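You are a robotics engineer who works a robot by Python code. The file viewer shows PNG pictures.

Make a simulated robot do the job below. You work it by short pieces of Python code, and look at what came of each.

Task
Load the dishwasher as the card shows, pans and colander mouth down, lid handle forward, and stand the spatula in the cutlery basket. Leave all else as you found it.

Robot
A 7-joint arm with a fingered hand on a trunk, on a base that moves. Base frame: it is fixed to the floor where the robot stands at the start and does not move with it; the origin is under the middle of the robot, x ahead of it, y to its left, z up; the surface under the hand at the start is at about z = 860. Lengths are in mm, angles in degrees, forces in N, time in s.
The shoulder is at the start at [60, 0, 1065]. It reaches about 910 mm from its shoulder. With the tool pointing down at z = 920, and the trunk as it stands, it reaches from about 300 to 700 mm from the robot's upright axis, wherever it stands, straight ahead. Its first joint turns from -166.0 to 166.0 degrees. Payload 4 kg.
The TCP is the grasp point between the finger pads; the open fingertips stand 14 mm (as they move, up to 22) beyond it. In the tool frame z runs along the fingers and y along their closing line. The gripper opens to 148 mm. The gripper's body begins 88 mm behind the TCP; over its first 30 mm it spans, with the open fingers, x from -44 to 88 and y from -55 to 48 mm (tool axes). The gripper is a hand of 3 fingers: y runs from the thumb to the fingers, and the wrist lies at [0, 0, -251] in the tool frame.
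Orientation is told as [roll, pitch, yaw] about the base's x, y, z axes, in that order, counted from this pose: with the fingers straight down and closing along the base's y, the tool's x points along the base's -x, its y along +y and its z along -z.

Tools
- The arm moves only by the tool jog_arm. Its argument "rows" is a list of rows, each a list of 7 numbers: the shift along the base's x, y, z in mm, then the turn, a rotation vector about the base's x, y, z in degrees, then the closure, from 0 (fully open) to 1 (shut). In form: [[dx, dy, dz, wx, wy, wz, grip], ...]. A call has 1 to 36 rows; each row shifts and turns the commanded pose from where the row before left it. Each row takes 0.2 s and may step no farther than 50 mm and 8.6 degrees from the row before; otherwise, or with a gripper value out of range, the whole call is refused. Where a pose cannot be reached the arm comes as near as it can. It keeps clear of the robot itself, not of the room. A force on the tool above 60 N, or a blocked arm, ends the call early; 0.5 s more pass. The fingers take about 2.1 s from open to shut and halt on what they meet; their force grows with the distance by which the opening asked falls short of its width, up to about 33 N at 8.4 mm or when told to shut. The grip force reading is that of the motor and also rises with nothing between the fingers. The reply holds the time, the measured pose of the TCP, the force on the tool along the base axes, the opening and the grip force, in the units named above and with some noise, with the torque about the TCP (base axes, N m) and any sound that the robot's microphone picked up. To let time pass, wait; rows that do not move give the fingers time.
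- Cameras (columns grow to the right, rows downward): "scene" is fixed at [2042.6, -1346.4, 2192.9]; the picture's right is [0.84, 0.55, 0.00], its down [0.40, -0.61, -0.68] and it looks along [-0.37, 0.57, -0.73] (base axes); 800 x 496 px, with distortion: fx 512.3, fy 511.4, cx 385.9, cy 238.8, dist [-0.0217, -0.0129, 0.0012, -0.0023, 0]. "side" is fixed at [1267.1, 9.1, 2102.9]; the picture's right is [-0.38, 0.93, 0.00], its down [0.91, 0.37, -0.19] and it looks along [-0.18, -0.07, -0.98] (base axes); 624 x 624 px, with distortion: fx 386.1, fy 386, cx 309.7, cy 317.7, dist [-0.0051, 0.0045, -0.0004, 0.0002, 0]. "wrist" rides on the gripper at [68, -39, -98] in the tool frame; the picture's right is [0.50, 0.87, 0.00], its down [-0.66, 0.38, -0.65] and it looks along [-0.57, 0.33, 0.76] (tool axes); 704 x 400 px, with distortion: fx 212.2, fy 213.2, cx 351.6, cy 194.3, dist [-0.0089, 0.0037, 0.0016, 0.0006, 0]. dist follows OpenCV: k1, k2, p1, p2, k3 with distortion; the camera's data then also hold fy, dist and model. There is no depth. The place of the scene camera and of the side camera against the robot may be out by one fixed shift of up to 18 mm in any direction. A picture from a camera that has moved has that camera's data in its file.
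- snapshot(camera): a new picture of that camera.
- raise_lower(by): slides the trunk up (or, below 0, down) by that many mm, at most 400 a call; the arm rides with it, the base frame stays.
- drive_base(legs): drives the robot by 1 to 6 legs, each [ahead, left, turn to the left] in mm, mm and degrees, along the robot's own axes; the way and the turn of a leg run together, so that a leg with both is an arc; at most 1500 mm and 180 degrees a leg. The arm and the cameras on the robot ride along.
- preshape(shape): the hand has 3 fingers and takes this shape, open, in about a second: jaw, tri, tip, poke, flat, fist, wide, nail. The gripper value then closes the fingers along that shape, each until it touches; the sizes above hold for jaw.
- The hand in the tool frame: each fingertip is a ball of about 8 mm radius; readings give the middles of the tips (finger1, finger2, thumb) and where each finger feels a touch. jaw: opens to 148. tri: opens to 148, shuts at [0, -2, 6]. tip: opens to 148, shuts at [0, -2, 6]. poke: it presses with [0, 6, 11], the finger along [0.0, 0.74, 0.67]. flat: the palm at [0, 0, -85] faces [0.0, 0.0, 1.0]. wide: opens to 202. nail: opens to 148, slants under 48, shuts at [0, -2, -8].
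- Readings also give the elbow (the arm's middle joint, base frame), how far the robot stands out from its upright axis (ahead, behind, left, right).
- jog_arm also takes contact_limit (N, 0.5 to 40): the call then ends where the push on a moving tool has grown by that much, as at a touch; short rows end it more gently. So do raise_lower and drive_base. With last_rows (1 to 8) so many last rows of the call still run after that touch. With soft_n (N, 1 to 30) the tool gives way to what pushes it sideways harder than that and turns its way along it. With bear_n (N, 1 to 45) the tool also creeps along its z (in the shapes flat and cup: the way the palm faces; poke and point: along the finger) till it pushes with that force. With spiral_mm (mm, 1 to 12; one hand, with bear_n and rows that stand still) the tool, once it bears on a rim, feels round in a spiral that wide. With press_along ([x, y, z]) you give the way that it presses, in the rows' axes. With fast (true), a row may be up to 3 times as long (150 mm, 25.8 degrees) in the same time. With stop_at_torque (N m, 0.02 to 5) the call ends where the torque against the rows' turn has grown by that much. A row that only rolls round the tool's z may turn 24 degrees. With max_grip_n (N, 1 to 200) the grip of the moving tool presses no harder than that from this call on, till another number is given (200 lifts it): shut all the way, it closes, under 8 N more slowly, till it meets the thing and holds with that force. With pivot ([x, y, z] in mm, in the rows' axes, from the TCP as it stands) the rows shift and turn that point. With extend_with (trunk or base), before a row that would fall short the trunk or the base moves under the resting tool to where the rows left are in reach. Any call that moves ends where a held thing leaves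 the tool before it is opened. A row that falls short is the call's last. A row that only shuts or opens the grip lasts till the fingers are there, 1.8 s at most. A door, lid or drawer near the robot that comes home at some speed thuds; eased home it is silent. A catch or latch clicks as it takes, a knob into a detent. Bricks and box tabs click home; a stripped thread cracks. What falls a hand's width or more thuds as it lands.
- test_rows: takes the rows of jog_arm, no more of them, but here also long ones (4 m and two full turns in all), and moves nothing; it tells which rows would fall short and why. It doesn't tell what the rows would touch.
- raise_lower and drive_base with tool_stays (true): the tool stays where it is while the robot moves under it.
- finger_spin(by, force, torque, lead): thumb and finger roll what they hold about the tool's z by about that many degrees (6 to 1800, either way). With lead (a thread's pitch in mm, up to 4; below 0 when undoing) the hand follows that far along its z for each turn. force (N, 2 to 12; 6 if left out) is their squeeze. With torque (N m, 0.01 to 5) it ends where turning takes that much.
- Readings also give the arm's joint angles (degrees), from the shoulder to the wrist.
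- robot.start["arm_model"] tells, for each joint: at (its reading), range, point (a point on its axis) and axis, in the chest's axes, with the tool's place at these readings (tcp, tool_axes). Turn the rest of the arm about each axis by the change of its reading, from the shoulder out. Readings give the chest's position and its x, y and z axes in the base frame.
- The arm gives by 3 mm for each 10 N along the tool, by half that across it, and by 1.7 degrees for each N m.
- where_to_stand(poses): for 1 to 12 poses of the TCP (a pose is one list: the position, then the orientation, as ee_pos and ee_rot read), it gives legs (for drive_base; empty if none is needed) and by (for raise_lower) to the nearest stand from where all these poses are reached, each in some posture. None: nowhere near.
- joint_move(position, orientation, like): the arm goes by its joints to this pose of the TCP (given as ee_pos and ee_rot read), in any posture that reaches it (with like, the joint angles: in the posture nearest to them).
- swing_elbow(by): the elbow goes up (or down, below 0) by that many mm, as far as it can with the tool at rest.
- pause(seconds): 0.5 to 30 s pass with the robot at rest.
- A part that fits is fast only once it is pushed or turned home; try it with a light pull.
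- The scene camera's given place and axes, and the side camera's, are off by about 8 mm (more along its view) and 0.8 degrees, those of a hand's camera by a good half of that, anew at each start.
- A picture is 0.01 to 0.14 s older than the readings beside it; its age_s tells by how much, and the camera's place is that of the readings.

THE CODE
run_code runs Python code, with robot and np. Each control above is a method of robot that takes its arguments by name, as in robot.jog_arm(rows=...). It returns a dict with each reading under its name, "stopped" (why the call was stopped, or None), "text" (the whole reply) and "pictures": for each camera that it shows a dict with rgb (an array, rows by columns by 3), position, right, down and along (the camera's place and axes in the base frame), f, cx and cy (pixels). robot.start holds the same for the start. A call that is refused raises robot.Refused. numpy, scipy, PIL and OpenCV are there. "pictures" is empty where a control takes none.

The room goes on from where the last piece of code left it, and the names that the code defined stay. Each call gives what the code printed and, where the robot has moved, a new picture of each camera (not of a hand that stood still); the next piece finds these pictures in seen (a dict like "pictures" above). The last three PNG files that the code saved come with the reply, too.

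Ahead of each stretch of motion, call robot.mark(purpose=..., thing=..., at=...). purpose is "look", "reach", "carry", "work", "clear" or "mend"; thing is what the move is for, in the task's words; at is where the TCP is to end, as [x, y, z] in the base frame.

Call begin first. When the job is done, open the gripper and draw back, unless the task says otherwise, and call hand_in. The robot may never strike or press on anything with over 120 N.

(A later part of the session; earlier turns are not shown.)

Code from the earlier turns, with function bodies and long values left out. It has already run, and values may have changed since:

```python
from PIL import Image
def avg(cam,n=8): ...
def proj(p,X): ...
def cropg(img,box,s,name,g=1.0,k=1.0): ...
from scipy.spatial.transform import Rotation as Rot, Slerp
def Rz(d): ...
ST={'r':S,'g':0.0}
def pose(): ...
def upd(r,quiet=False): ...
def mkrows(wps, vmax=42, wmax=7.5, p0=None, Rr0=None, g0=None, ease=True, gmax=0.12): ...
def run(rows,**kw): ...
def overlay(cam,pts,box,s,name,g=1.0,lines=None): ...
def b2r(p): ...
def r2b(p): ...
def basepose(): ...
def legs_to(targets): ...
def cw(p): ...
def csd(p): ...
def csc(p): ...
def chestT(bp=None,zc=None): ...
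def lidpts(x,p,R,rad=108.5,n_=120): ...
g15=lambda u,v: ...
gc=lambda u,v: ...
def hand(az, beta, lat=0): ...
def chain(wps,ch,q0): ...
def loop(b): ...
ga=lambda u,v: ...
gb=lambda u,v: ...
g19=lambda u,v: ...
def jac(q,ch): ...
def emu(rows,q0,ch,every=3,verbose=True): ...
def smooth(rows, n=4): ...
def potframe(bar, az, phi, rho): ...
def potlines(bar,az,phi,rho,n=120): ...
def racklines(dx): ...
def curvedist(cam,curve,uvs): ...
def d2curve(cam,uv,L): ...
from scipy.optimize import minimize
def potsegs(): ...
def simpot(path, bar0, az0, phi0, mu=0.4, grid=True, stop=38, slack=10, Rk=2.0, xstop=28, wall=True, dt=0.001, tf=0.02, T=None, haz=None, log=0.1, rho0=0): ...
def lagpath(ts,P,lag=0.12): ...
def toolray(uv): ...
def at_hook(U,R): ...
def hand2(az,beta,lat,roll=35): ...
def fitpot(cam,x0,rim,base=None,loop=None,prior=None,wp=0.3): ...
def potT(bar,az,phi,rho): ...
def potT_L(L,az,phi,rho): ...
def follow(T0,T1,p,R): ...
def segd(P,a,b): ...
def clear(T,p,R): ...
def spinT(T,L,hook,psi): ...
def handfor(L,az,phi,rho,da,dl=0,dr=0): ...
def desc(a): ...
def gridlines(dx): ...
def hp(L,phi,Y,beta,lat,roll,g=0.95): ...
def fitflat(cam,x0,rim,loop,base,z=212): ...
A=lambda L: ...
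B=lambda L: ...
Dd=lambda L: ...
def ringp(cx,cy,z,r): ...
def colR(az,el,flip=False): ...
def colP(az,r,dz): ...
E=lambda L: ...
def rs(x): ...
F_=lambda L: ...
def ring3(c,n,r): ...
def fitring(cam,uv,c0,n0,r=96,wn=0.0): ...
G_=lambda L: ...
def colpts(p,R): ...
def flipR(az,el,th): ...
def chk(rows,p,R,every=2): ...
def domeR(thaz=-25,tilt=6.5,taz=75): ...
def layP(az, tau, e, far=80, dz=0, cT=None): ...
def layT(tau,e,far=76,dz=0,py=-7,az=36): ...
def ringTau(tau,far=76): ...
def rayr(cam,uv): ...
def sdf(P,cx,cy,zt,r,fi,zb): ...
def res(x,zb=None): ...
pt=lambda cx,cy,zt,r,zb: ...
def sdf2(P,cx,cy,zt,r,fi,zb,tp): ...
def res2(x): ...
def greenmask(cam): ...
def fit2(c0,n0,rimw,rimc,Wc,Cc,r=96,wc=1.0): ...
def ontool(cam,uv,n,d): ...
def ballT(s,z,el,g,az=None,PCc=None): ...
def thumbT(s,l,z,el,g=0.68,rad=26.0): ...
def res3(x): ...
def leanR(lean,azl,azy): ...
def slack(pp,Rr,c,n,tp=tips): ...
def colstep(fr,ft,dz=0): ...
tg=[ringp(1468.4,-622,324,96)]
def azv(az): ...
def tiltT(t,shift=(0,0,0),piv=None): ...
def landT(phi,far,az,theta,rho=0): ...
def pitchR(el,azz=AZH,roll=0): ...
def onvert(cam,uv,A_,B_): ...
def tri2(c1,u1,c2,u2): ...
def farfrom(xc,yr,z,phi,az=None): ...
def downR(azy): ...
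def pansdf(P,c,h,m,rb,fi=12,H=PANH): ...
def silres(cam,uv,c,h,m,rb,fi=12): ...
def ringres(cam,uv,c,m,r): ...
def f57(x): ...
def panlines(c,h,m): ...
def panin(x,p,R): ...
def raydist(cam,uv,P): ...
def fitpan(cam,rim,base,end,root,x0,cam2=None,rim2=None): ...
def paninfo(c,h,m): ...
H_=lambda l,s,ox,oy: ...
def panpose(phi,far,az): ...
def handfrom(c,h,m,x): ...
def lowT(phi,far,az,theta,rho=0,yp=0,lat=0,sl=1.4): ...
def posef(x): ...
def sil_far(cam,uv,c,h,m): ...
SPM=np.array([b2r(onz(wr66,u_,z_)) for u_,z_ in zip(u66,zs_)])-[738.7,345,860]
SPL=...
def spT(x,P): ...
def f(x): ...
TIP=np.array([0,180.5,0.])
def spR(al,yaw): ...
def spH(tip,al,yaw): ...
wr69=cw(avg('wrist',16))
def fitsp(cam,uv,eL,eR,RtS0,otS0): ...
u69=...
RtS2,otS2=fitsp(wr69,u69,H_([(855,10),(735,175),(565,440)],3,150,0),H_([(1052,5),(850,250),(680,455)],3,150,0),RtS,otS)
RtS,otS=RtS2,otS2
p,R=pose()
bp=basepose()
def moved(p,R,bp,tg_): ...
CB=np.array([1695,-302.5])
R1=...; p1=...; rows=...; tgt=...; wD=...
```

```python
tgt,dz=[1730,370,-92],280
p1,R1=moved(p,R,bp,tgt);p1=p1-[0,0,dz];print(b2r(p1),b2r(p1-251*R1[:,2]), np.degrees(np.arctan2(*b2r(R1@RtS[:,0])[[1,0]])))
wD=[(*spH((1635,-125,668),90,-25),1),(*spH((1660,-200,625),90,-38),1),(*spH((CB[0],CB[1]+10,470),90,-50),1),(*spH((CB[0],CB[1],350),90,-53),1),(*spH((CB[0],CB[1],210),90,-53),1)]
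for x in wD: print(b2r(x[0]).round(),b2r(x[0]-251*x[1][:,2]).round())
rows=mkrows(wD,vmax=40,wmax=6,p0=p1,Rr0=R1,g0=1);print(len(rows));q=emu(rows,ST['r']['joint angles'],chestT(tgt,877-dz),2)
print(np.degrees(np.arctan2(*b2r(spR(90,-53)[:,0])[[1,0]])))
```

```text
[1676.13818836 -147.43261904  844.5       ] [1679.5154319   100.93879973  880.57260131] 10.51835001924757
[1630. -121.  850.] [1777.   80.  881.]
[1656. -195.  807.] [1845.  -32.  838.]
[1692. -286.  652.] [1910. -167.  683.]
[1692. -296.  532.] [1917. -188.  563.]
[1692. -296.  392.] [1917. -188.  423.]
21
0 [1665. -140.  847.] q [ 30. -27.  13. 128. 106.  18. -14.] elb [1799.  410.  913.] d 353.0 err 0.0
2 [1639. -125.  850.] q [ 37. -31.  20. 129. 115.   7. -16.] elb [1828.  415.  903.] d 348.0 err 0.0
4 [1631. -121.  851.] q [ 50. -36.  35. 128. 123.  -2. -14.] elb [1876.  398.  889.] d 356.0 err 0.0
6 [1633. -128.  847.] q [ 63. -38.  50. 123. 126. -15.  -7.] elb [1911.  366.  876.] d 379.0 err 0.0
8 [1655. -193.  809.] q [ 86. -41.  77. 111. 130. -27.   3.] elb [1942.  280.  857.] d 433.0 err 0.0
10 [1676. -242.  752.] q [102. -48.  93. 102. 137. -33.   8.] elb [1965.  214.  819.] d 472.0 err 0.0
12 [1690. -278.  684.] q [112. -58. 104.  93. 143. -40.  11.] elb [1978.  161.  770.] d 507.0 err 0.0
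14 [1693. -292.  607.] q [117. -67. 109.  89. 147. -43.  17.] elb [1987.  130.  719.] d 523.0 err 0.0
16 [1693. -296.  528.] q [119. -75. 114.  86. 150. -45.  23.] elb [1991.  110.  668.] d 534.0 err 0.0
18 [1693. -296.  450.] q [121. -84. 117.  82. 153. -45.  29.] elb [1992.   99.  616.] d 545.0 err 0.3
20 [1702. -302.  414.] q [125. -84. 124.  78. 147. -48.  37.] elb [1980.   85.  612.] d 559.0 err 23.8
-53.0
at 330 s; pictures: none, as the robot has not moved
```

```python
legs=[[float(v) for v in l] for l in legs_to([[1470,620,-130],[1730,370,-92]])];print(legs)
robot.mark(purpose='carry',thing='spatula',at=[float(v) for v in wD[-1][0]])
r=robot.drive_base(legs=legs);upd(r);print(basepose())
if not r['stopped']:
    r=robot.raise_lower(by=-290);upd(r)
rows=mkrows(wD,vmax=40,wmax=6);print(robot.test_rows(rows=rows)['text'])
wr70=cw(avg('wrist',8));cropg(wr70['rgb'],(150,0,550,320),3,'w.png',1.3)
```

```text
[[-156.9, 162.8, 18.18], [142.8, 338.5, 38.0]]
t 335.4 stop: None pos [1685.9, 32.3, 1125.6] rot [6.1, 82.1, 101.5] F [0.1, 0.5, -0.9] M [-0.03, 0.01, 0.02] open 15.9 gf 5.2
  q [26.5, -25.6, 10.6, 128.1, 107.7, 19.4, -17.4] elbow [1739.5, 596.0, 1196.0] base [1681.1, 554.7, -85.8] trunk [-312.0, 278.0]
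   {'stopped': None, 'time_s': 335.4, 'ee_pos': [1685.9, 32.3, 1125.6], 'ee_rot': [6.1, 82.1, 101.5], 'wrist_force': [0.1, 0.5, -0.9], 'moment': [-0.03, 0.01, 0.02], 'opening': 15.9, 'grip_force': 5.2, 'shape': 'nail', 'fingertips': [[4.4, 6.7, -8.7], [-10.9, 6.0, -11.4], [0.3, -20.7, -8.9]], 'touch': [[2.4, -0.5, -2.5], None, [0.8, -14.6, -4.6]], 'joint angles': [26.5, -25.6, 10.6, 128.1, 107.7, 19.4, -17.4], 'elbow': [1739.5, 596.0, 1196.0], 'trunk travel left (down, up)': [-312.0, 278.0], 'robot x, y, heading': [1681.1, 554.7, -85.8], 'stands out': [522.0, 338.0, 312.0, 286.0], 'chest position': [1684.4, 552.8, 877.6], 'chest axes': [[0.0727, -0.9974, -0.0001], [0.9974, 0.0727, -0.0002], [0.0002, -0.0001, 1.0]], 'stops so far': 1}
[1732.95601505  373.70396023  -91.83111106]
t 339.4 stop: None pos [1685.3, 33.7, 834.2] rot [6.1, 82.1, 101.5] F [1.2, 0.2, -1.0] M [-0.06, 0.03, -0.02] open 15.9 gf 5.4
  q [26.6, -25.6, 10.7, 128.4, 108.3, 19.6, -17.9] elbow [1735.1, 593.9, 905.5] base [1680.7, 554.8, -85.9] trunk [-22.0, 568.0]
   {'stopped': None, 'time_s': 339.4, 'ee_pos': [1685.3, 33.7, 834.2], 'ee_rot': [6.1, 82.1, 101.5], 'wrist_force': [1.2, 0.2, -1.0], 'moment': [-0.06, 0.03, -0.02], 'opening': 15.9, 'grip_force': 5.4, 'shape': 'nail', 'fingertips': [[4.4, 6.7, -8.7], [-10.9, 6.0, -11.4], [0.3, -20.7, -8.9]], 'touch': [[1.5, -0.3, -2.3], None, [1.0, -15.3, -5.1]], 'joint angles': [26.6, -25.6, 10.7, 128.4, 108.3, 19.6, -17.9], 'elbow': [1735.1, 593.9, 905.5], 'trunk travel left (down, up)': [-22.0, 568.0], 'robot x, y, heading': [1680.7, 554.8, -85.9], 'stands out': [522.0, 338.0, 312.0, 287.0], 'chest position': [1682.5, 554.1, 587.9], 'chest axes': [[0.0721, -0.9974, 0.0], [0.9974, 0.0721, -0.0001], [0.0001, 0.0, 1.0]], 'stops so far': 1}
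would fall short: row 2, 3, 4, 5, 6, 7, 8, 9, 10, 11, 12, 13, 14, 15, 16, 17, 18, 19, 20, 21 (row 2: the arm would meet the robot's body; short by 11.0 mm and 3.0 degrees; another posture of the arm reaches the last pose; with extend_with the robot looks for a place from which the rows are in reach)
fingertips at the last pose, as now bent (base frame): [[1719.0, -108.0, 398.0], [1722.0, -106.0, 383.0], [1734.0, -131.0, 393.0]]
at 339 s; pictures: scene, wrist, side, w.png
```

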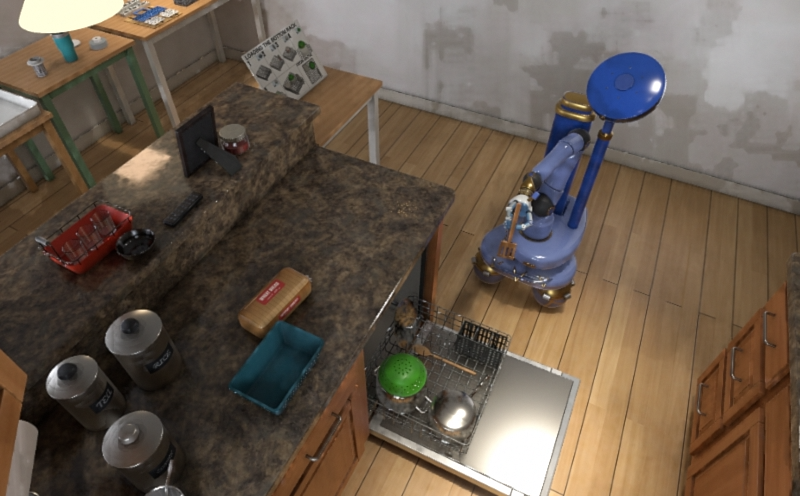

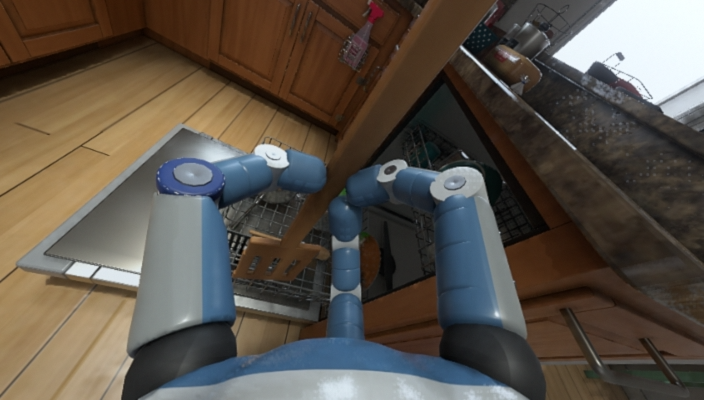

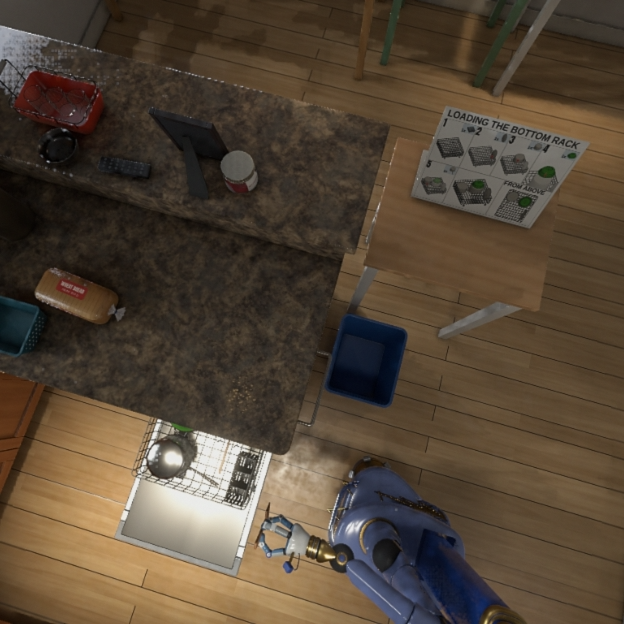

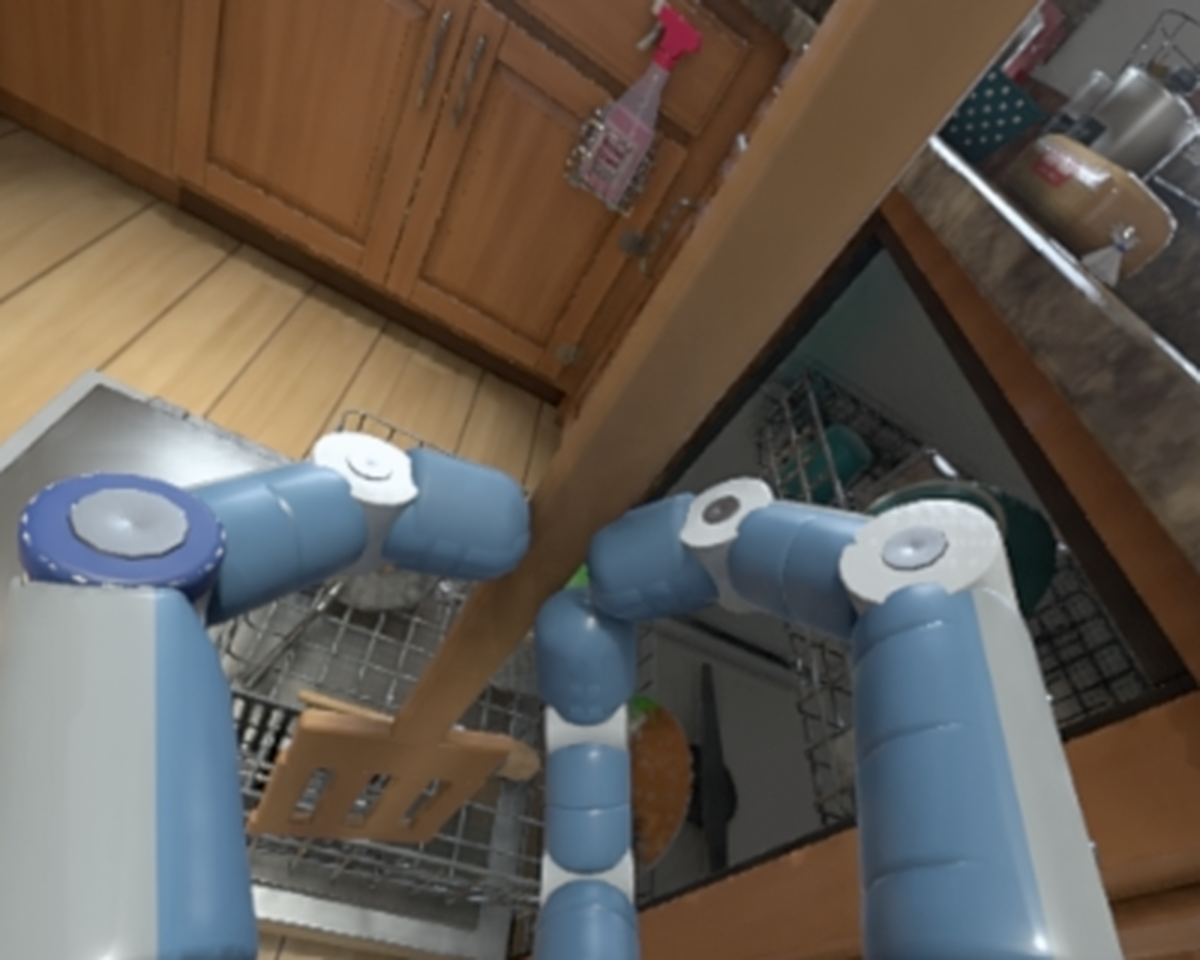

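```python
p,R=pose();print(b2r(p))
tail=[(*spH((CB[0],CB[1],350),90,-53),1),(*spH((CB[0],CB[1],210),90,-53),1)]
V={'direct':[(*spH((1700,-290,590),90,-14),1),(*spH((CB[0],CB[1],450),90,-44),1)],
'lin':[(*spH((1690,-260,540),90,-25),1)],
'fwdyaw':[(*spH((1610,-230,660),90,-15),1),(*spH((1620,-280,600),90,-35),1),(*spH((1680,-300,450),90,-50),1)],
'fwd':[(*spH((1680,-330,660),90,10),1),(*spH((1650,-330,600),90,-20),1),(*spH((1690,-305,450),90,-48),1)],
'up':[(*spH((1640,-260,720),90,-10),1),(*spH((1620,-300,640),90,-35),1),(*spH((1680,-300,450),90,-50),1)]}
for k,v in V.items():
    rows=mkrows(v+tail,vmax=40,wmax=6);t=robot.test_rows(rows=rows);print(k,len(rows),t['text'].split('\n')[0][:260]);
    if k=='direct': print(t.keys())
    q=emu(rows,ST['r']['joint angles'],chestT(),100,False);print('   emu end',q.round())
```

```text
[1679.59035948 -142.64643127  834.2       ]
direct 17 every row is in reach
dict_keys(['stopped', 'text', 'every row is in reach', 'fingertips at the last pose, as now bent (base frame)', 'pictures'])
   emu end [124. -84. 121.  78. 151. -46.  34.]
lin 16 would fall short: row 3, 4, 5, 6, 7, 8, 9, 10, 11, 12 (row 3: the arm would meet the robot's body; short by 26.0 mm and 6.0 degrees; another posture of the arm reaches the last pose; with extend_with the robot looks for a place from which the rows are in reach
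   emu end [124. -84. 121.  78. 151. -46.  34.]
fwdyaw 19 every row is in reach
   emu end [124. -84. 121.  78. 151. -46.  34.]
fwd 22 every row is in reach
   emu end [-58.  94. -67.  77. 164. -44.  26.]
up 21 every row is in reach
   emu end [ -8.  72.  23.  77.  72. -95.  53.]
at 339 s; pictures: scene, wrist, side
```

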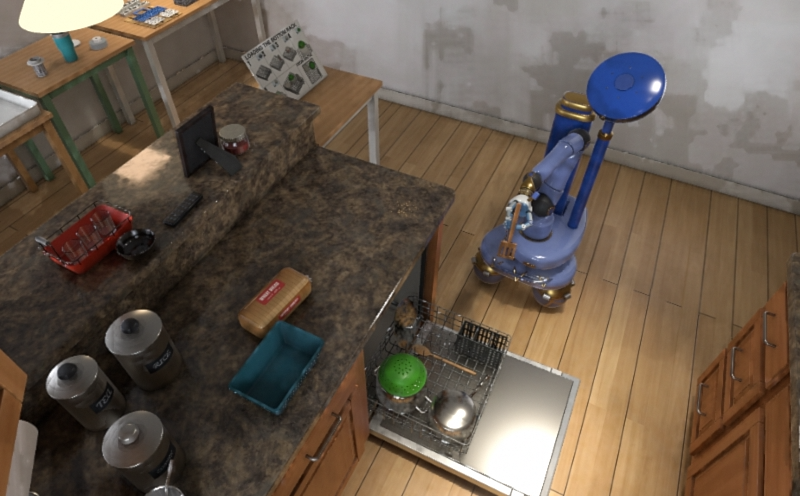

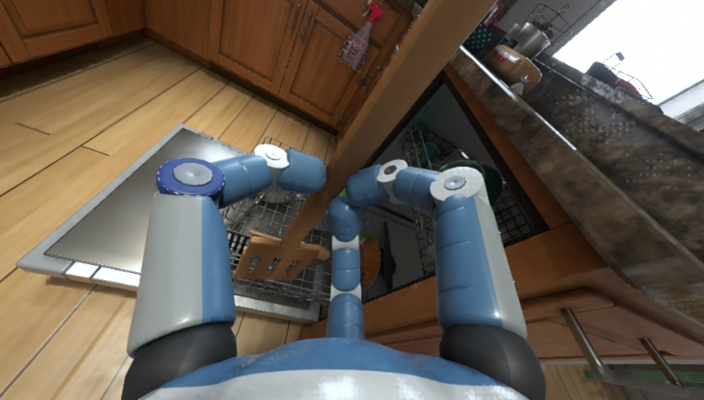

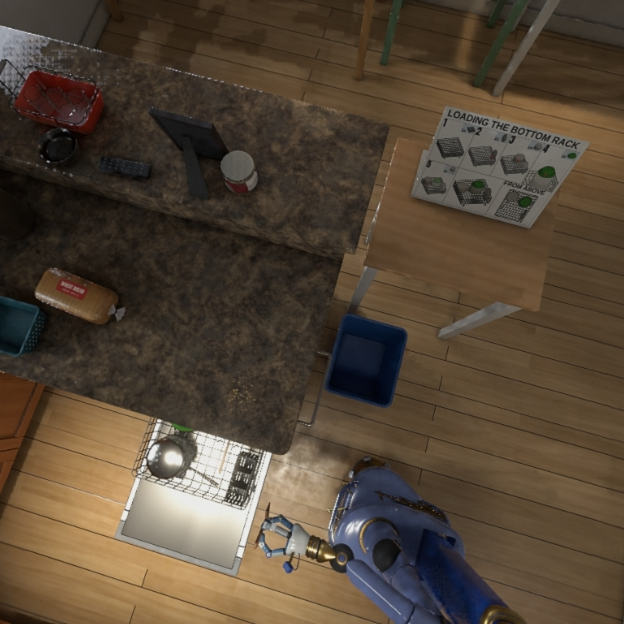

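```python
wv=[(*spH((1675,-288,625),90,-12),1),(*spH((1685,-302,470),90,-45),1),(*spH((CB[0],CB[1],345),90,-53),1)]
rows=smooth(mkrows(wv,vmax=34,wmax=5),3)
t=robot.test_rows(rows=rows+[[0,0,-35,0,0,0,1]]*4);print(len(rows),t['text'])
if 'every row is in reach' in t['text']:
    robot.mark(purpose='carry',thing='spatula',at=[float(v) for v in wv[-1][0]])
    r=run(rows)
    wr71=cw(avg('wrist',12));c71=csc(avg('scene',8));p,R=pose()
    BK=[r2b([[X,Y,320] for Y in np.linspace(-343,-262,8)]) for X in (1597,1662.5,1727.5,1793)]+[r2b([[X,Y,320] for X in np.linspace(1597,1793,14)]) for Y in (-343,-262)]
    sp=p+(otS+SPL[0][1:7]@RtS.T)@R.T;tipl=sp[2:4].copy();tipl[:,2]=320
    overlay(wr71,None,(170,150,400,340),6,'w.png',1.5,BK+[sp,tipl])
    overlay(c71,None,(430,260,550,380),8,'c.png',1.4,BK+[sp])
```

```text
19 every row is in reach
fingertips at the last pose, as now bent (base frame): [[1719.0, -108.0, 393.0], [1722.0, -107.0, 378.0], [1734.0, -131.0, 388.0]]
t 344.1 stop: None pos [1714.7, -116.7, 528.0] rot [4.0, 82.7, 35.8] F [0.4, 0.4, -0.6] M [-0.02, 0.0, 0.03] open 15.8 gf 5.4
  q [123.2, -68.5, 121.7, 84.9, 137.7, -48.7, 29.3] elbow [1952.3, 313.6, 691.3] base [1680.7, 554.8, -85.9] trunk [-22.0, 568.0]
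   {'stopped': None, 'time_s': 344.1, 'ee_pos': [1714.7, -116.7, 528.0], 'ee_rot': [4.0, 82.7, 35.8], 'wrist_force': [0.4, 0.4, -0.6], 'moment': [-0.02, 0.0, 0.03], 'opening': 15.8, 'grip_force': 5.4, 'shape': 'nail', 'fingertips': [[4.4, 6.7, -8.7], [-10.9, 6.0, -11.4], [-0.1, -20.5, -9.2]], 'touch': [[2.2, -0.4, -2.2], None, [0.5, -15.1, -6.7]], 'joint angles': [123.2, -68.5, 121.7, 84.9, 137.7, -48.7, 29.3], 'elbow': [1952.3, 313.6, 691.3], "joints allow a turn about the tool's z of": [160.0, -210.0], 'trunk travel left (down, up)': [-22.0, 568.0], 'robot x, y, heading': [1680.7, 554.8, -85.9], 'stands out': [718.0, 338.0, 328.0, 287.0], 'chest position': [1682.7, 553.8, 586.1], 'chest axes': [[0.0721, -0.9974, -0.0001], [0.9974, 0.0721, -0.0002], [0.0002, -0.0001, 1.0]], 'stops so far': 1}
at 344 s; pictures: scene, wrist, side, w.png, c.png
```

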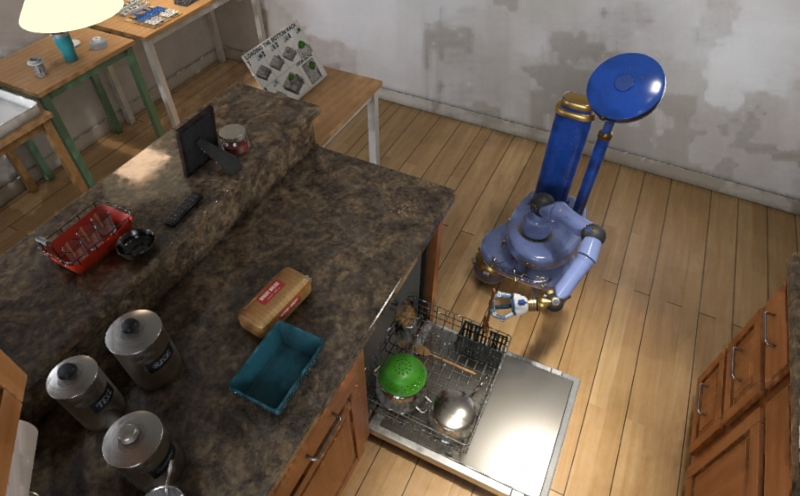

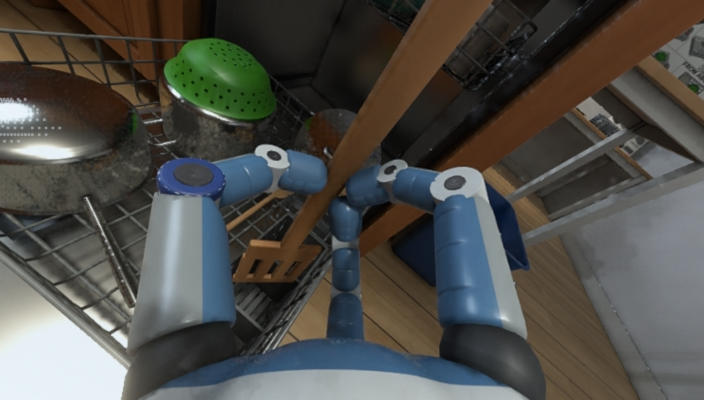

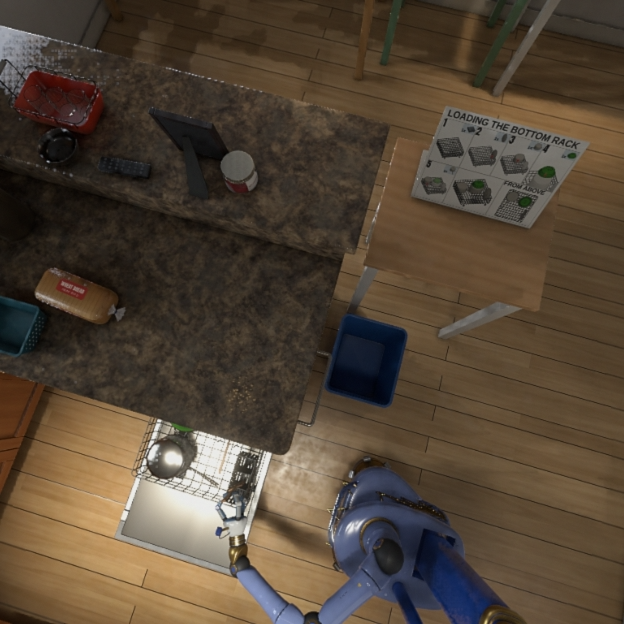

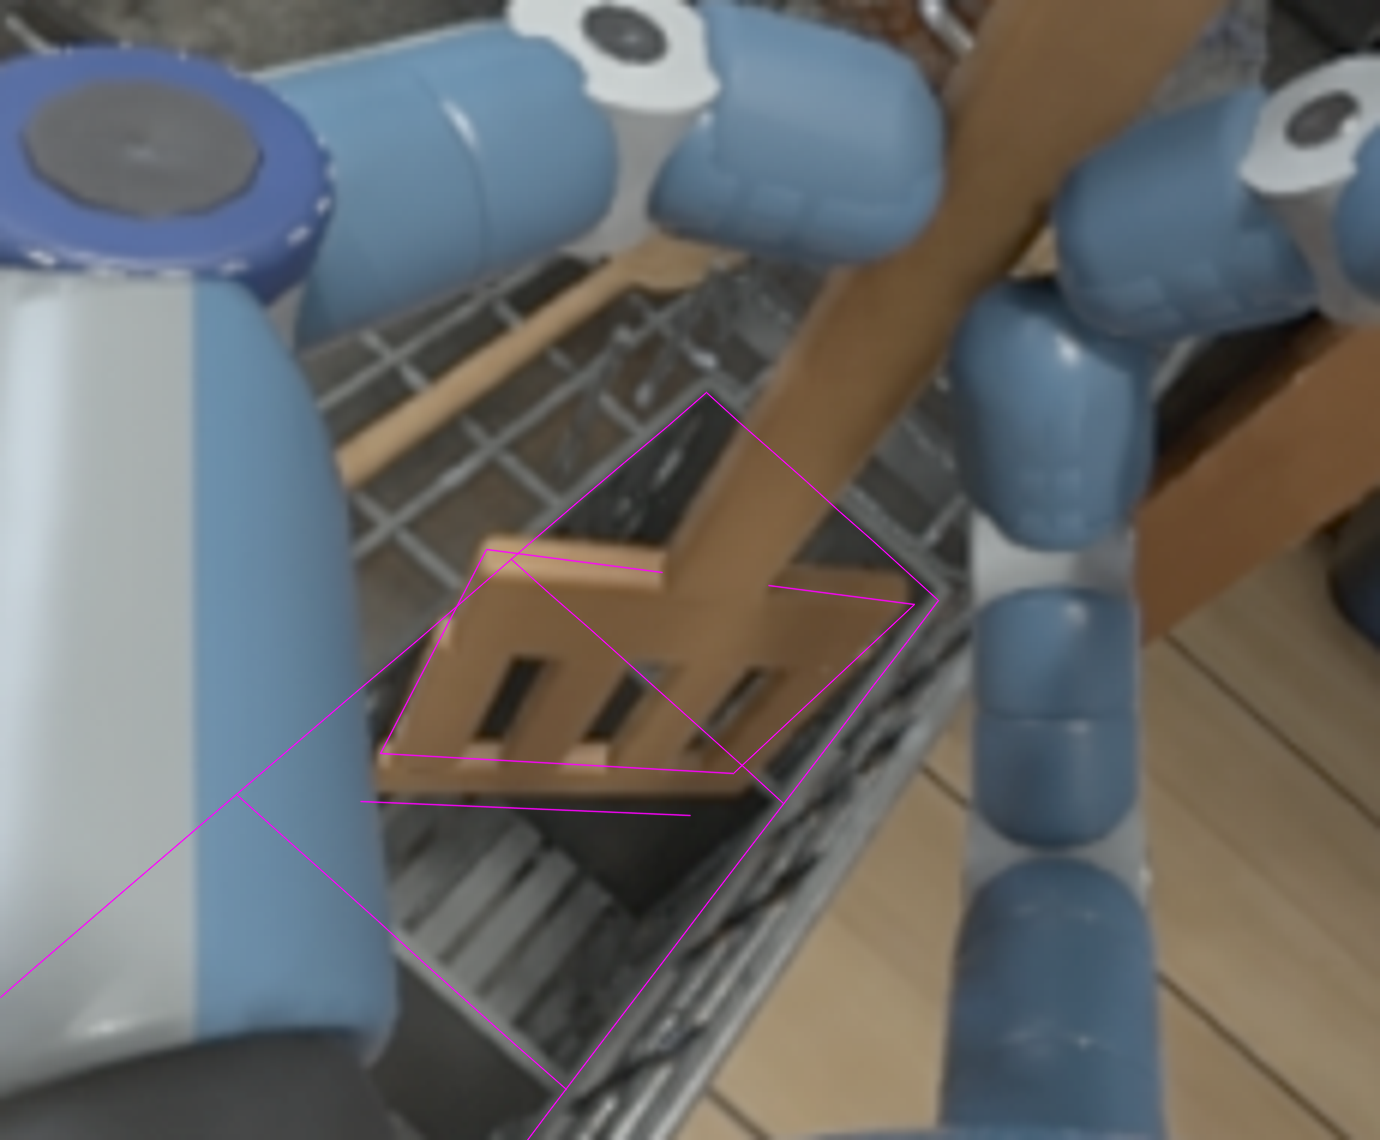

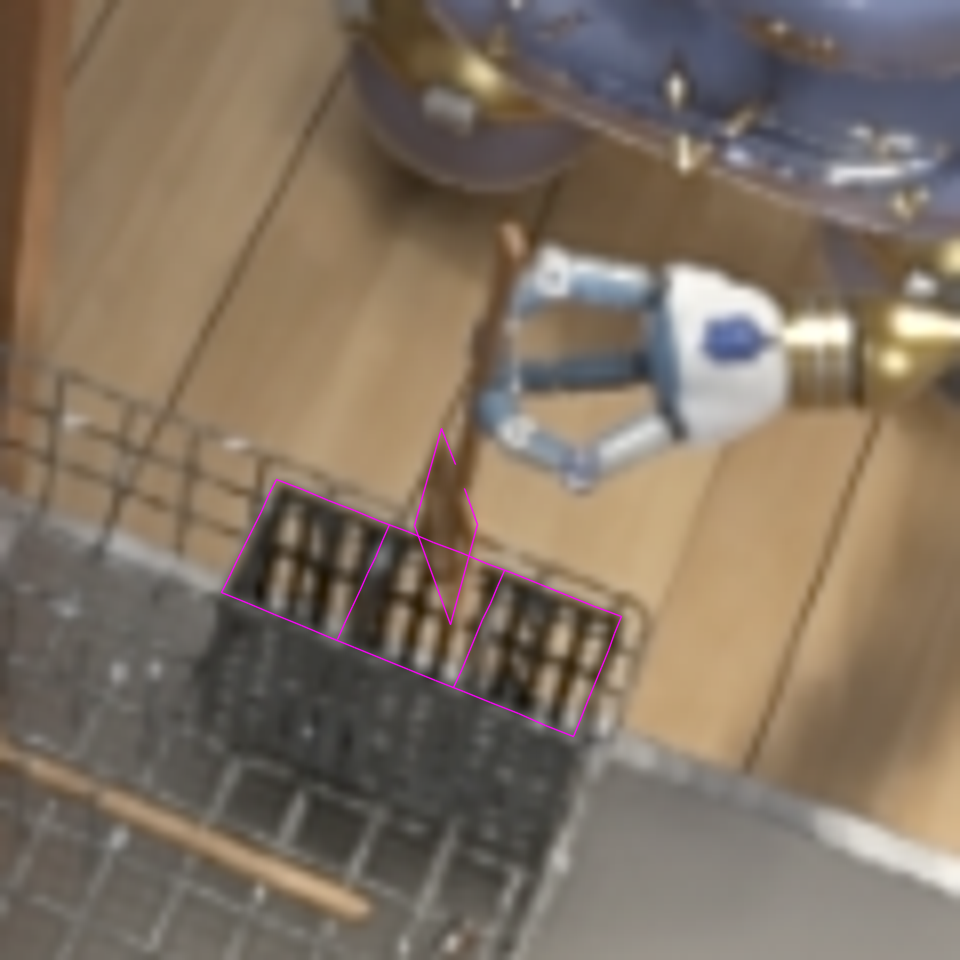

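```python
nan=np.nan
u71=H_([(482,577),(908,605),(662,588),(770,592),(530,658),(655,663),(772,672),(480,767),(583,771),(690,775),(378,792),(742,792)],6,170,150);u71[9]=nan
cropg(wr71['rgb'],(150,0,550,320),3,'w.png',1.3)
RtS3,otS3=fitsp(wr71,u71,H_([(990,5),(830,280),(700,505)],6,170,150),H_([(1225,5),(1100,160),(880,430)],6,170,150),RtS,otS)
p,R=pose();print(b2r(p+(otS3+SPL[0]@RtS3.T)@R.T).round(1))
```

```text
[-0.1 -1.8 -0.7  1.3 -2.6  1. ] [ 0.3  0.2 -0.8  0.5 -0.   0.2 -1.   0.9  0.3  0.4  0.1  0.6 -0.2 -0.4  0.4 -0.3  1.2 -0.7 -0.8  0.3 -0.4 -0.4  0.2  0.2  1.1  0.3  0.5  5.1 -0.5]
edges in tool [[-1.8, -15.3, -4.8], [-1.2, -16.7, 1.0], [-1.2, -0.7, -1.3], [-0.6, -2.2, 4.5]] tip [1698.8 -298.2  346.3] axis [ 0.009  0.027 -1.   ] width [ 0.638 -0.77  -0.015]
[[1693.6 -298.5  646.9]
 [1695.5 -293.   439. ]
 [1681.1 -275.7  439.3]
 [1679.  -273.7  349.3]
 [1719.2 -322.2  348.4]
 [1719.4 -321.9  438.4]
 [1705.  -304.5  438.7]
 [1703.2 -310.1  646.6]
 [1693.6 -298.5  646.9]]
at 344 s; pictures: w.png
```

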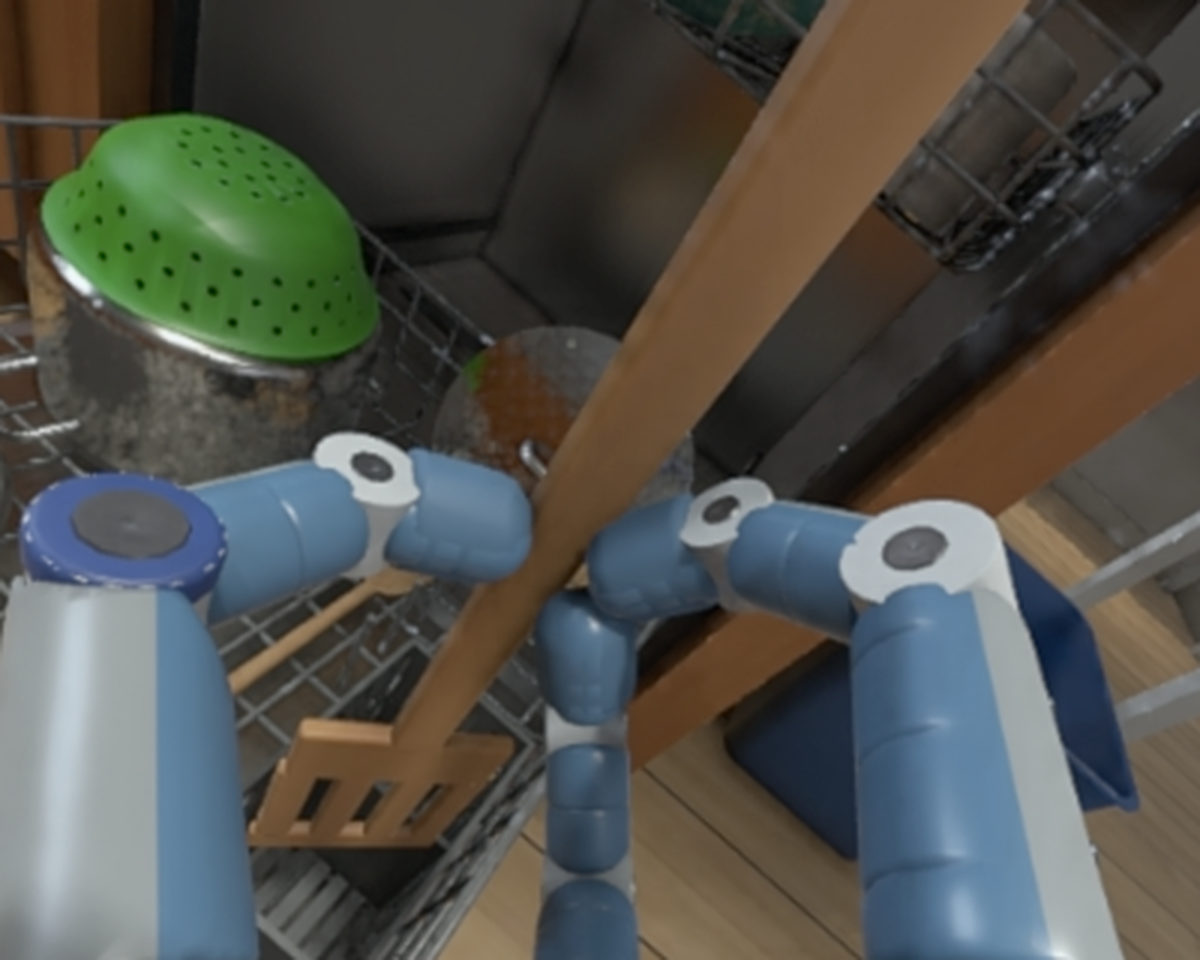

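```python
RtS,otS=RtS3,otS3
CBc=(1696.3,-301.5)
wv=[(*spH((CBc[0],CBc[1],325),89.5,-52),1),(*spH((CBc[0]+1,CBc[1]+1,260),88,-53),1),(*spH((CBc[0]+2,CBc[1]+1.5,218),85,-53),1),(*spH((CBc[0]+2,CBc[1]+1.5,206),81.5,-53),1)]
for x in wv: print(b2r(x[0]).round(),b2r(x[0]+(otS+SPL[0][2:6]@RtS.T)@x[1].T).round().tolist())
rows=mkrows(wv[:3],vmax=17,wmax=3)+mkrows(wv[3:],vmax=5,wmax=1.2,p0=wv[2][0],Rr0=wv[2][1],g0=1,ease=False)
t=robot.test_rows(rows=rows);print(len(rows),t['text'])
if 'every row is in reach' in t['text']:
    robot.mark(purpose='carry',thing='spatula',at=[float(v) for v in wv[-1][0]])
    r=run(rows)
    wr72=cw(avg('wrist',8));c72=csc(avg('scene',8));p,R=pose()
    sp=p+(otS+SPL[0][1:7]@RtS.T)@R.T
    overlay(wr72,None,(120,80,450,350),4,'w.png',1.7,BK+[sp])
    overlay(c72,None,(430,260,550,380),8,'c.png',1.4,None)
```

```text
[1691. -295.  507.] [[1680.0, -277.0, 418.0], [1677.0, -276.0, 328.0], [1716.0, -326.0, 328.0], [1716.0, -324.0, 418.0]]
[1689. -296.  442.] [[1679.0, -277.0, 353.0], [1679.0, -275.0, 263.0], [1717.0, -325.0, 263.0], [1715.0, -325.0, 353.0]]
[1682. -302.  399.] [[1676.0, -279.0, 310.0], [1680.0, -275.0, 221.0], [1717.0, -325.0, 221.0], [1712.0, -327.0, 310.0]]
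[1673. -308.  386.] [[1672.0, -282.0, 298.0], [1679.0, -275.0, 209.0], [1717.0, -325.0, 209.0], [1708.0, -330.0, 298.0]]
13 every row is in reach
fingertips at the last pose, as now bent (base frame): [[1700.0, -124.0, 392.0], [1705.0, -121.0, 377.0], [1714.0, -147.0, 387.0]]
t 347.2 stop: None pos [1696.4, -133.4, 385.1] rot [5.0, 75.8, 34.1] F [-0.3, -0.1, -0.3] M [-0.01, 0.02, -0.03] open 15.8 gf 4.9
  q [134.5, -79.1, 133.4, 73.4, 140.1, -50.5, 34.4] elbow [1922.5, 253.5, 623.1] base [1680.7, 554.8, -85.9] trunk [-22.0, 568.0]
   {'stopped': None, 'time_s': 347.2, 'ee_pos': [1696.4, -133.4, 385.1], 'ee_rot': [5.0, 75.8, 34.1], 'wrist_force': [-0.3, -0.1, -0.3], 'moment': [-0.01, 0.02, -0.03], 'opening': 15.8, 'grip_force': 4.9, 'shape': 'nail', 'fingertips': [[4.4, 6.7, -8.7], [-10.9, 6.0, -11.4], [-0.1, -20.5, -9.2]], 'touch': [[1.8, -0.4, -2.5], None, [0.4, -14.5, -5.8]], 'joint angles': [134.5, -79.1, 133.4, 73.4, 140.1, -50.5, 34.4], 'elbow': [1922.5, 253.5, 623.1], "joints allow a turn about the tool's z of": [140.0, -210.0], 'trunk travel left (down, up)': [-22.0, 568.0], 'robot x, y, heading': [1680.7, 554.8, -85.9], 'stands out': [737.0, 338.0, 312.0, 287.0], 'chest position': [1682.7, 553.8, 585.9], 'chest axes': [[0.0721, -0.9974, -0.0002], [0.9974, 0.0721, -0.0002], [0.0002, -0.0002, 1.0]], 'stops so far': 1}
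at 347 s; pictures: scene, wrist, side, w.png, c.png
```

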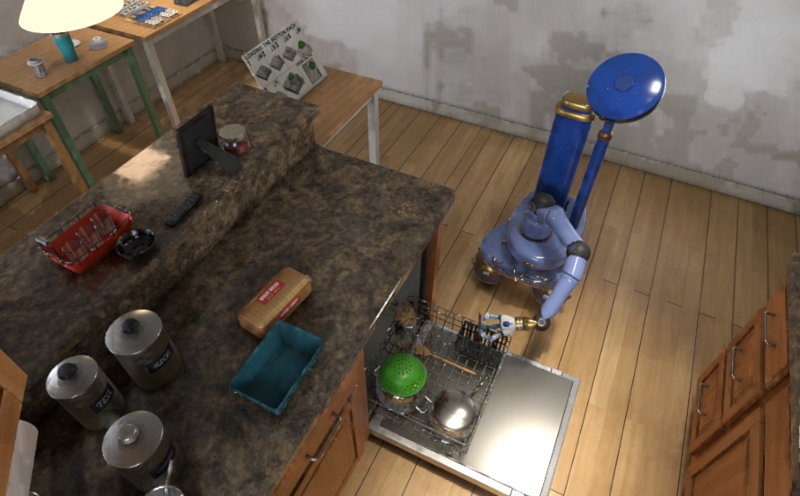

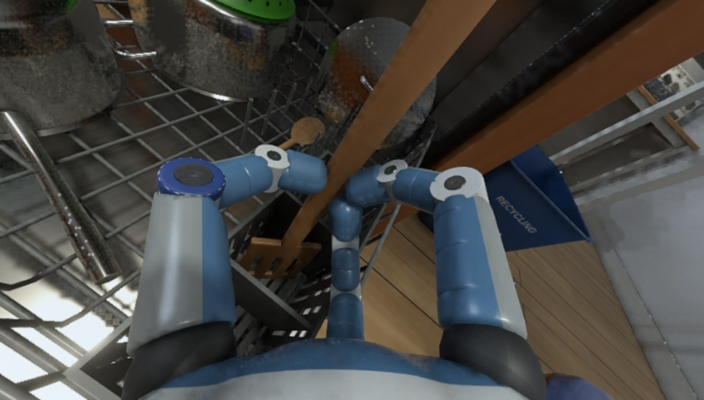

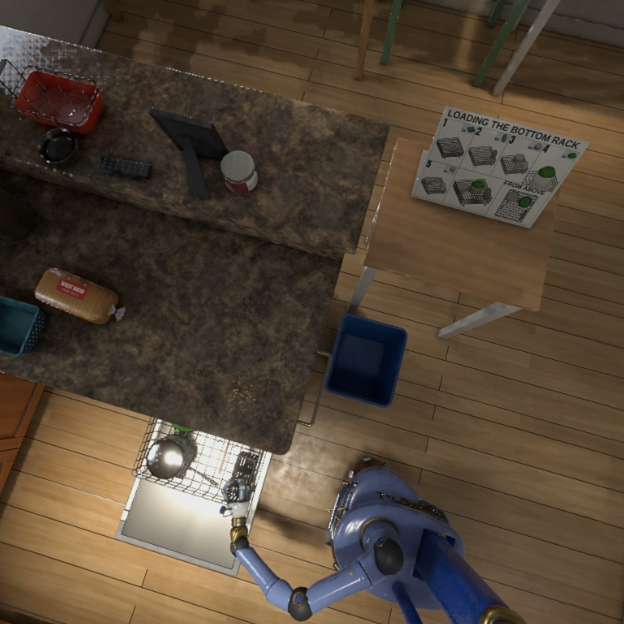

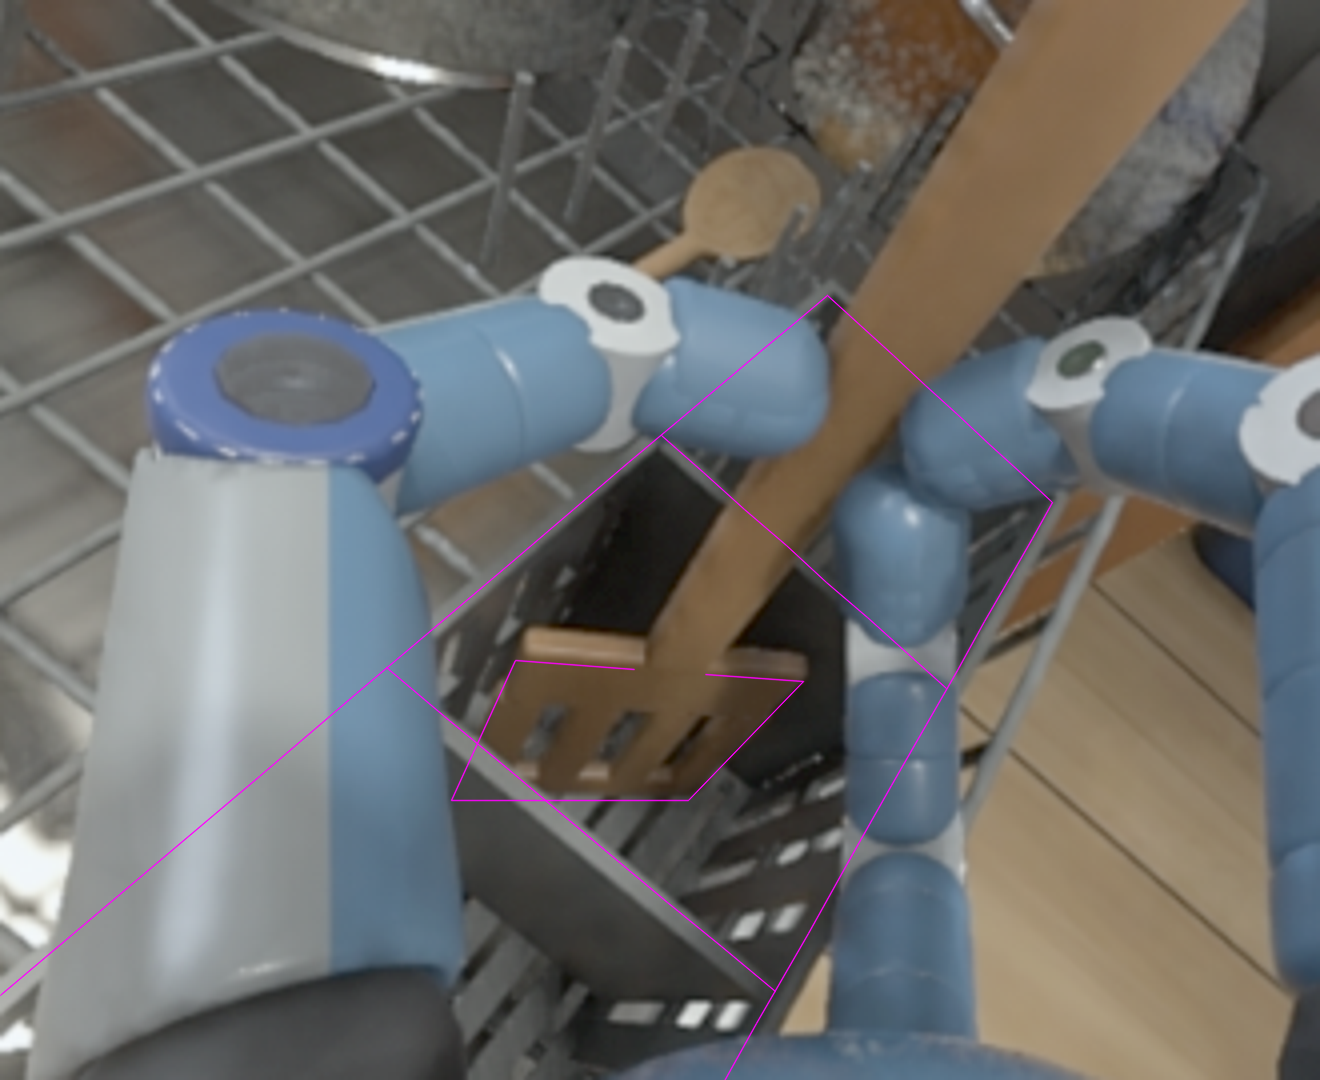

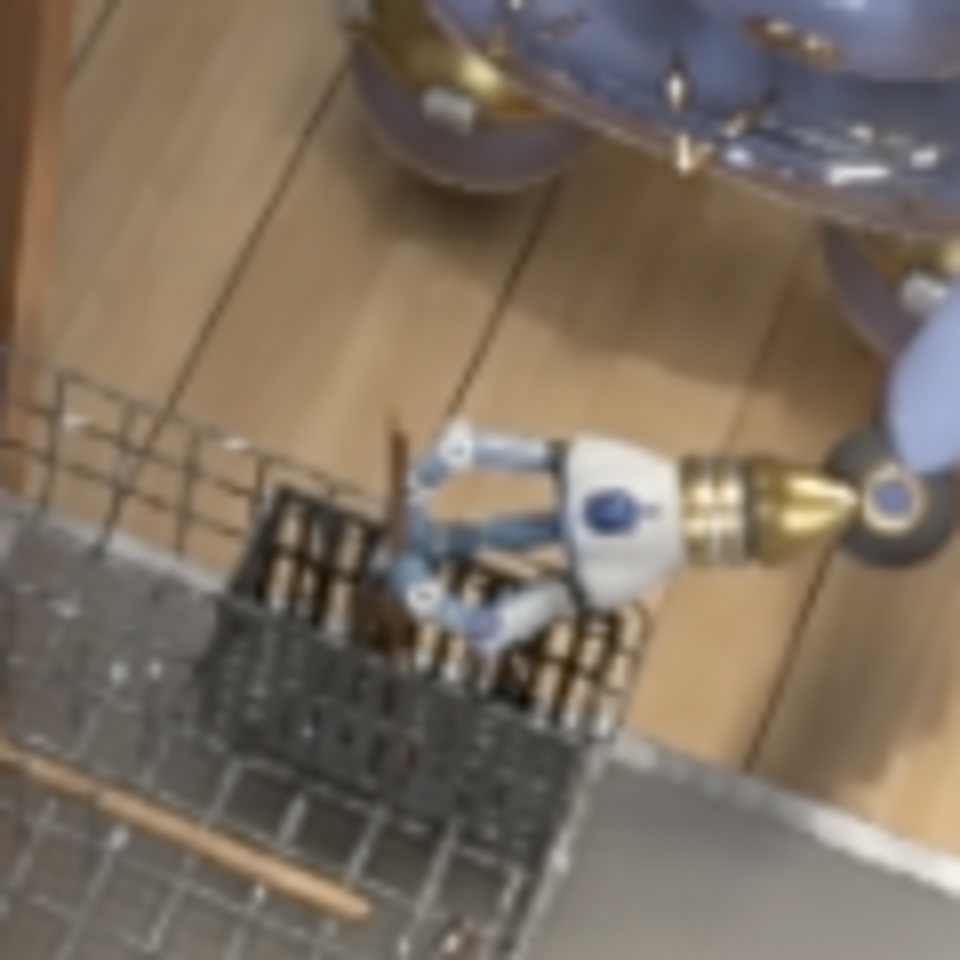

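```python
p,R=pose()
wv=[(p-R[:,2]*55+[0,0,12],R,0.6),(r2b([1790,-225,500]),R,0.25),(r2b([1825,-175,590]),R,0.0)]
rows=[[0,0,0,0,0,0,0.68]]+mkrows(wv,vmax=32,gmax=0.1,g0=0.68)
t=robot.test_rows(rows=rows);print(len(rows),t['text'])
if 'every row is in reach' in t['text']:
    robot.mark(purpose='clear',thing='spatula',at=[float(v) for v in wv[-1][0]])
    r=run(rows);print(r['text'])
    wr73=cw(avg('wrist',10));c73=csc(avg('scene',14));s73=csd(avg('side',14))
    cropg(wr73['rgb'],(0,0,704,400),2.4,'w.png',1.5)
    L=panlines(*posef([1705,-657,202,0,0,75]))
    im=np.hstack([overlay(c73,None,(360,280,530,460),5,None,1.4,tg+BK[:1]),overlay(s73,None,(130,400,280,520),7.5,None,1.0)]);Image.fromarray(im).save('c.png')
```

```text
12 every row is in reach
fingertips at the last pose, as now bent (base frame): [[1837.0, 27.0, 597.0], [1842.0, 29.0, 582.0], [1851.0, 4.0, 592.0]]
t 351.1 stop: None pos [1834.0, 19.3, 589.3] rot [4.9, 75.8, 34.0] F [-0.4, 1.4, -0.9] M [-0.01, -0.01, -0.02] open 123.7 gf 0.1
  q [105.1, -49.2, 128.7, 92.2, 138.8, -71.0, 25.9] elbow [1945.8, 412.8, 790.8] base [1680.7, 554.8, -85.9] trunk [-22.0, 568.0]
   {'stopped': None, 'time_s': 351.1, 'ee_pos': [1834.0, 19.3, 589.3], 'ee_rot': [4.9, 75.8, 34.0], 'wrist_force': [-0.4, 1.4, -0.9], 'moment': [-0.01, -0.01, -0.02], 'opening': 123.7, 'grip_force': 0.1, 'shape': 'nail', 'fingertips': [[63.7, 37.7, 6.3], [-64.3, 37.2, 5.7], [-0.2, -73.2, 6.2]], 'joint angles': [105.1, -49.2, 128.7, 92.2, 138.8, -71.0, 25.9], 'elbow': [1945.8, 412.8, 790.8], "joints allow a turn about the tool's z of": [160.0, -200.0], 'trunk travel left (down, up)': [-22.0, 568.0], 'robot x, y, heading': [1680.7, 554.8, -85.9], 'stands out': [625.0, 338.0, 384.0, 287.0], 'chest position': [1684.0, 552.3, 587.4], 'chest axes': [[0.0721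, -0.9974, 0.0], [0.9974, 0.0721, -0.0002], [0.0002, 0.0, 1.0]], 'stops so far': 1}
time_s: 351.1
ee_pos: [1834.0, 19.3, 589.3]
ee_rot: [4.9, 75.8, 34.0]
wrist_force: [-0.4, 1.4, -0.9]
moment: [-0.01, -0.01, -0.02]
opening: 123.7
grip_force: 0.1
shape: nail
fingertips: [[63.7, 37.7, 6.3], [-64.3, 37.2, 5.7], [-0.2, -73.2, 6.2]]
joint angles: [105.1, -49.2, 128.7, 92.2, 138.8, -71.0, 25.9]
elbow: [1945.8, 412.8, 790.8]
joints allow a turn about the tool's z of: [160.0, -200.0]
trunk travel left (down, up): [-22.0, 568.0]
robot x, y, heading: [1680.7, 554.8, -85.9]
stands out: [625.0, 338.0, 384.0, 287.0]
chest position: [1684.0, 552.3, 587.4]
chest axes: [[0.0721, -0.9974, 0.0], [0.9974, 0.0721, -0.0002], [0.0002, 0.0, 1.0]]
stops so far: 1
at 351 s; pictures: scene, wrist, side, w.png, c.png
```

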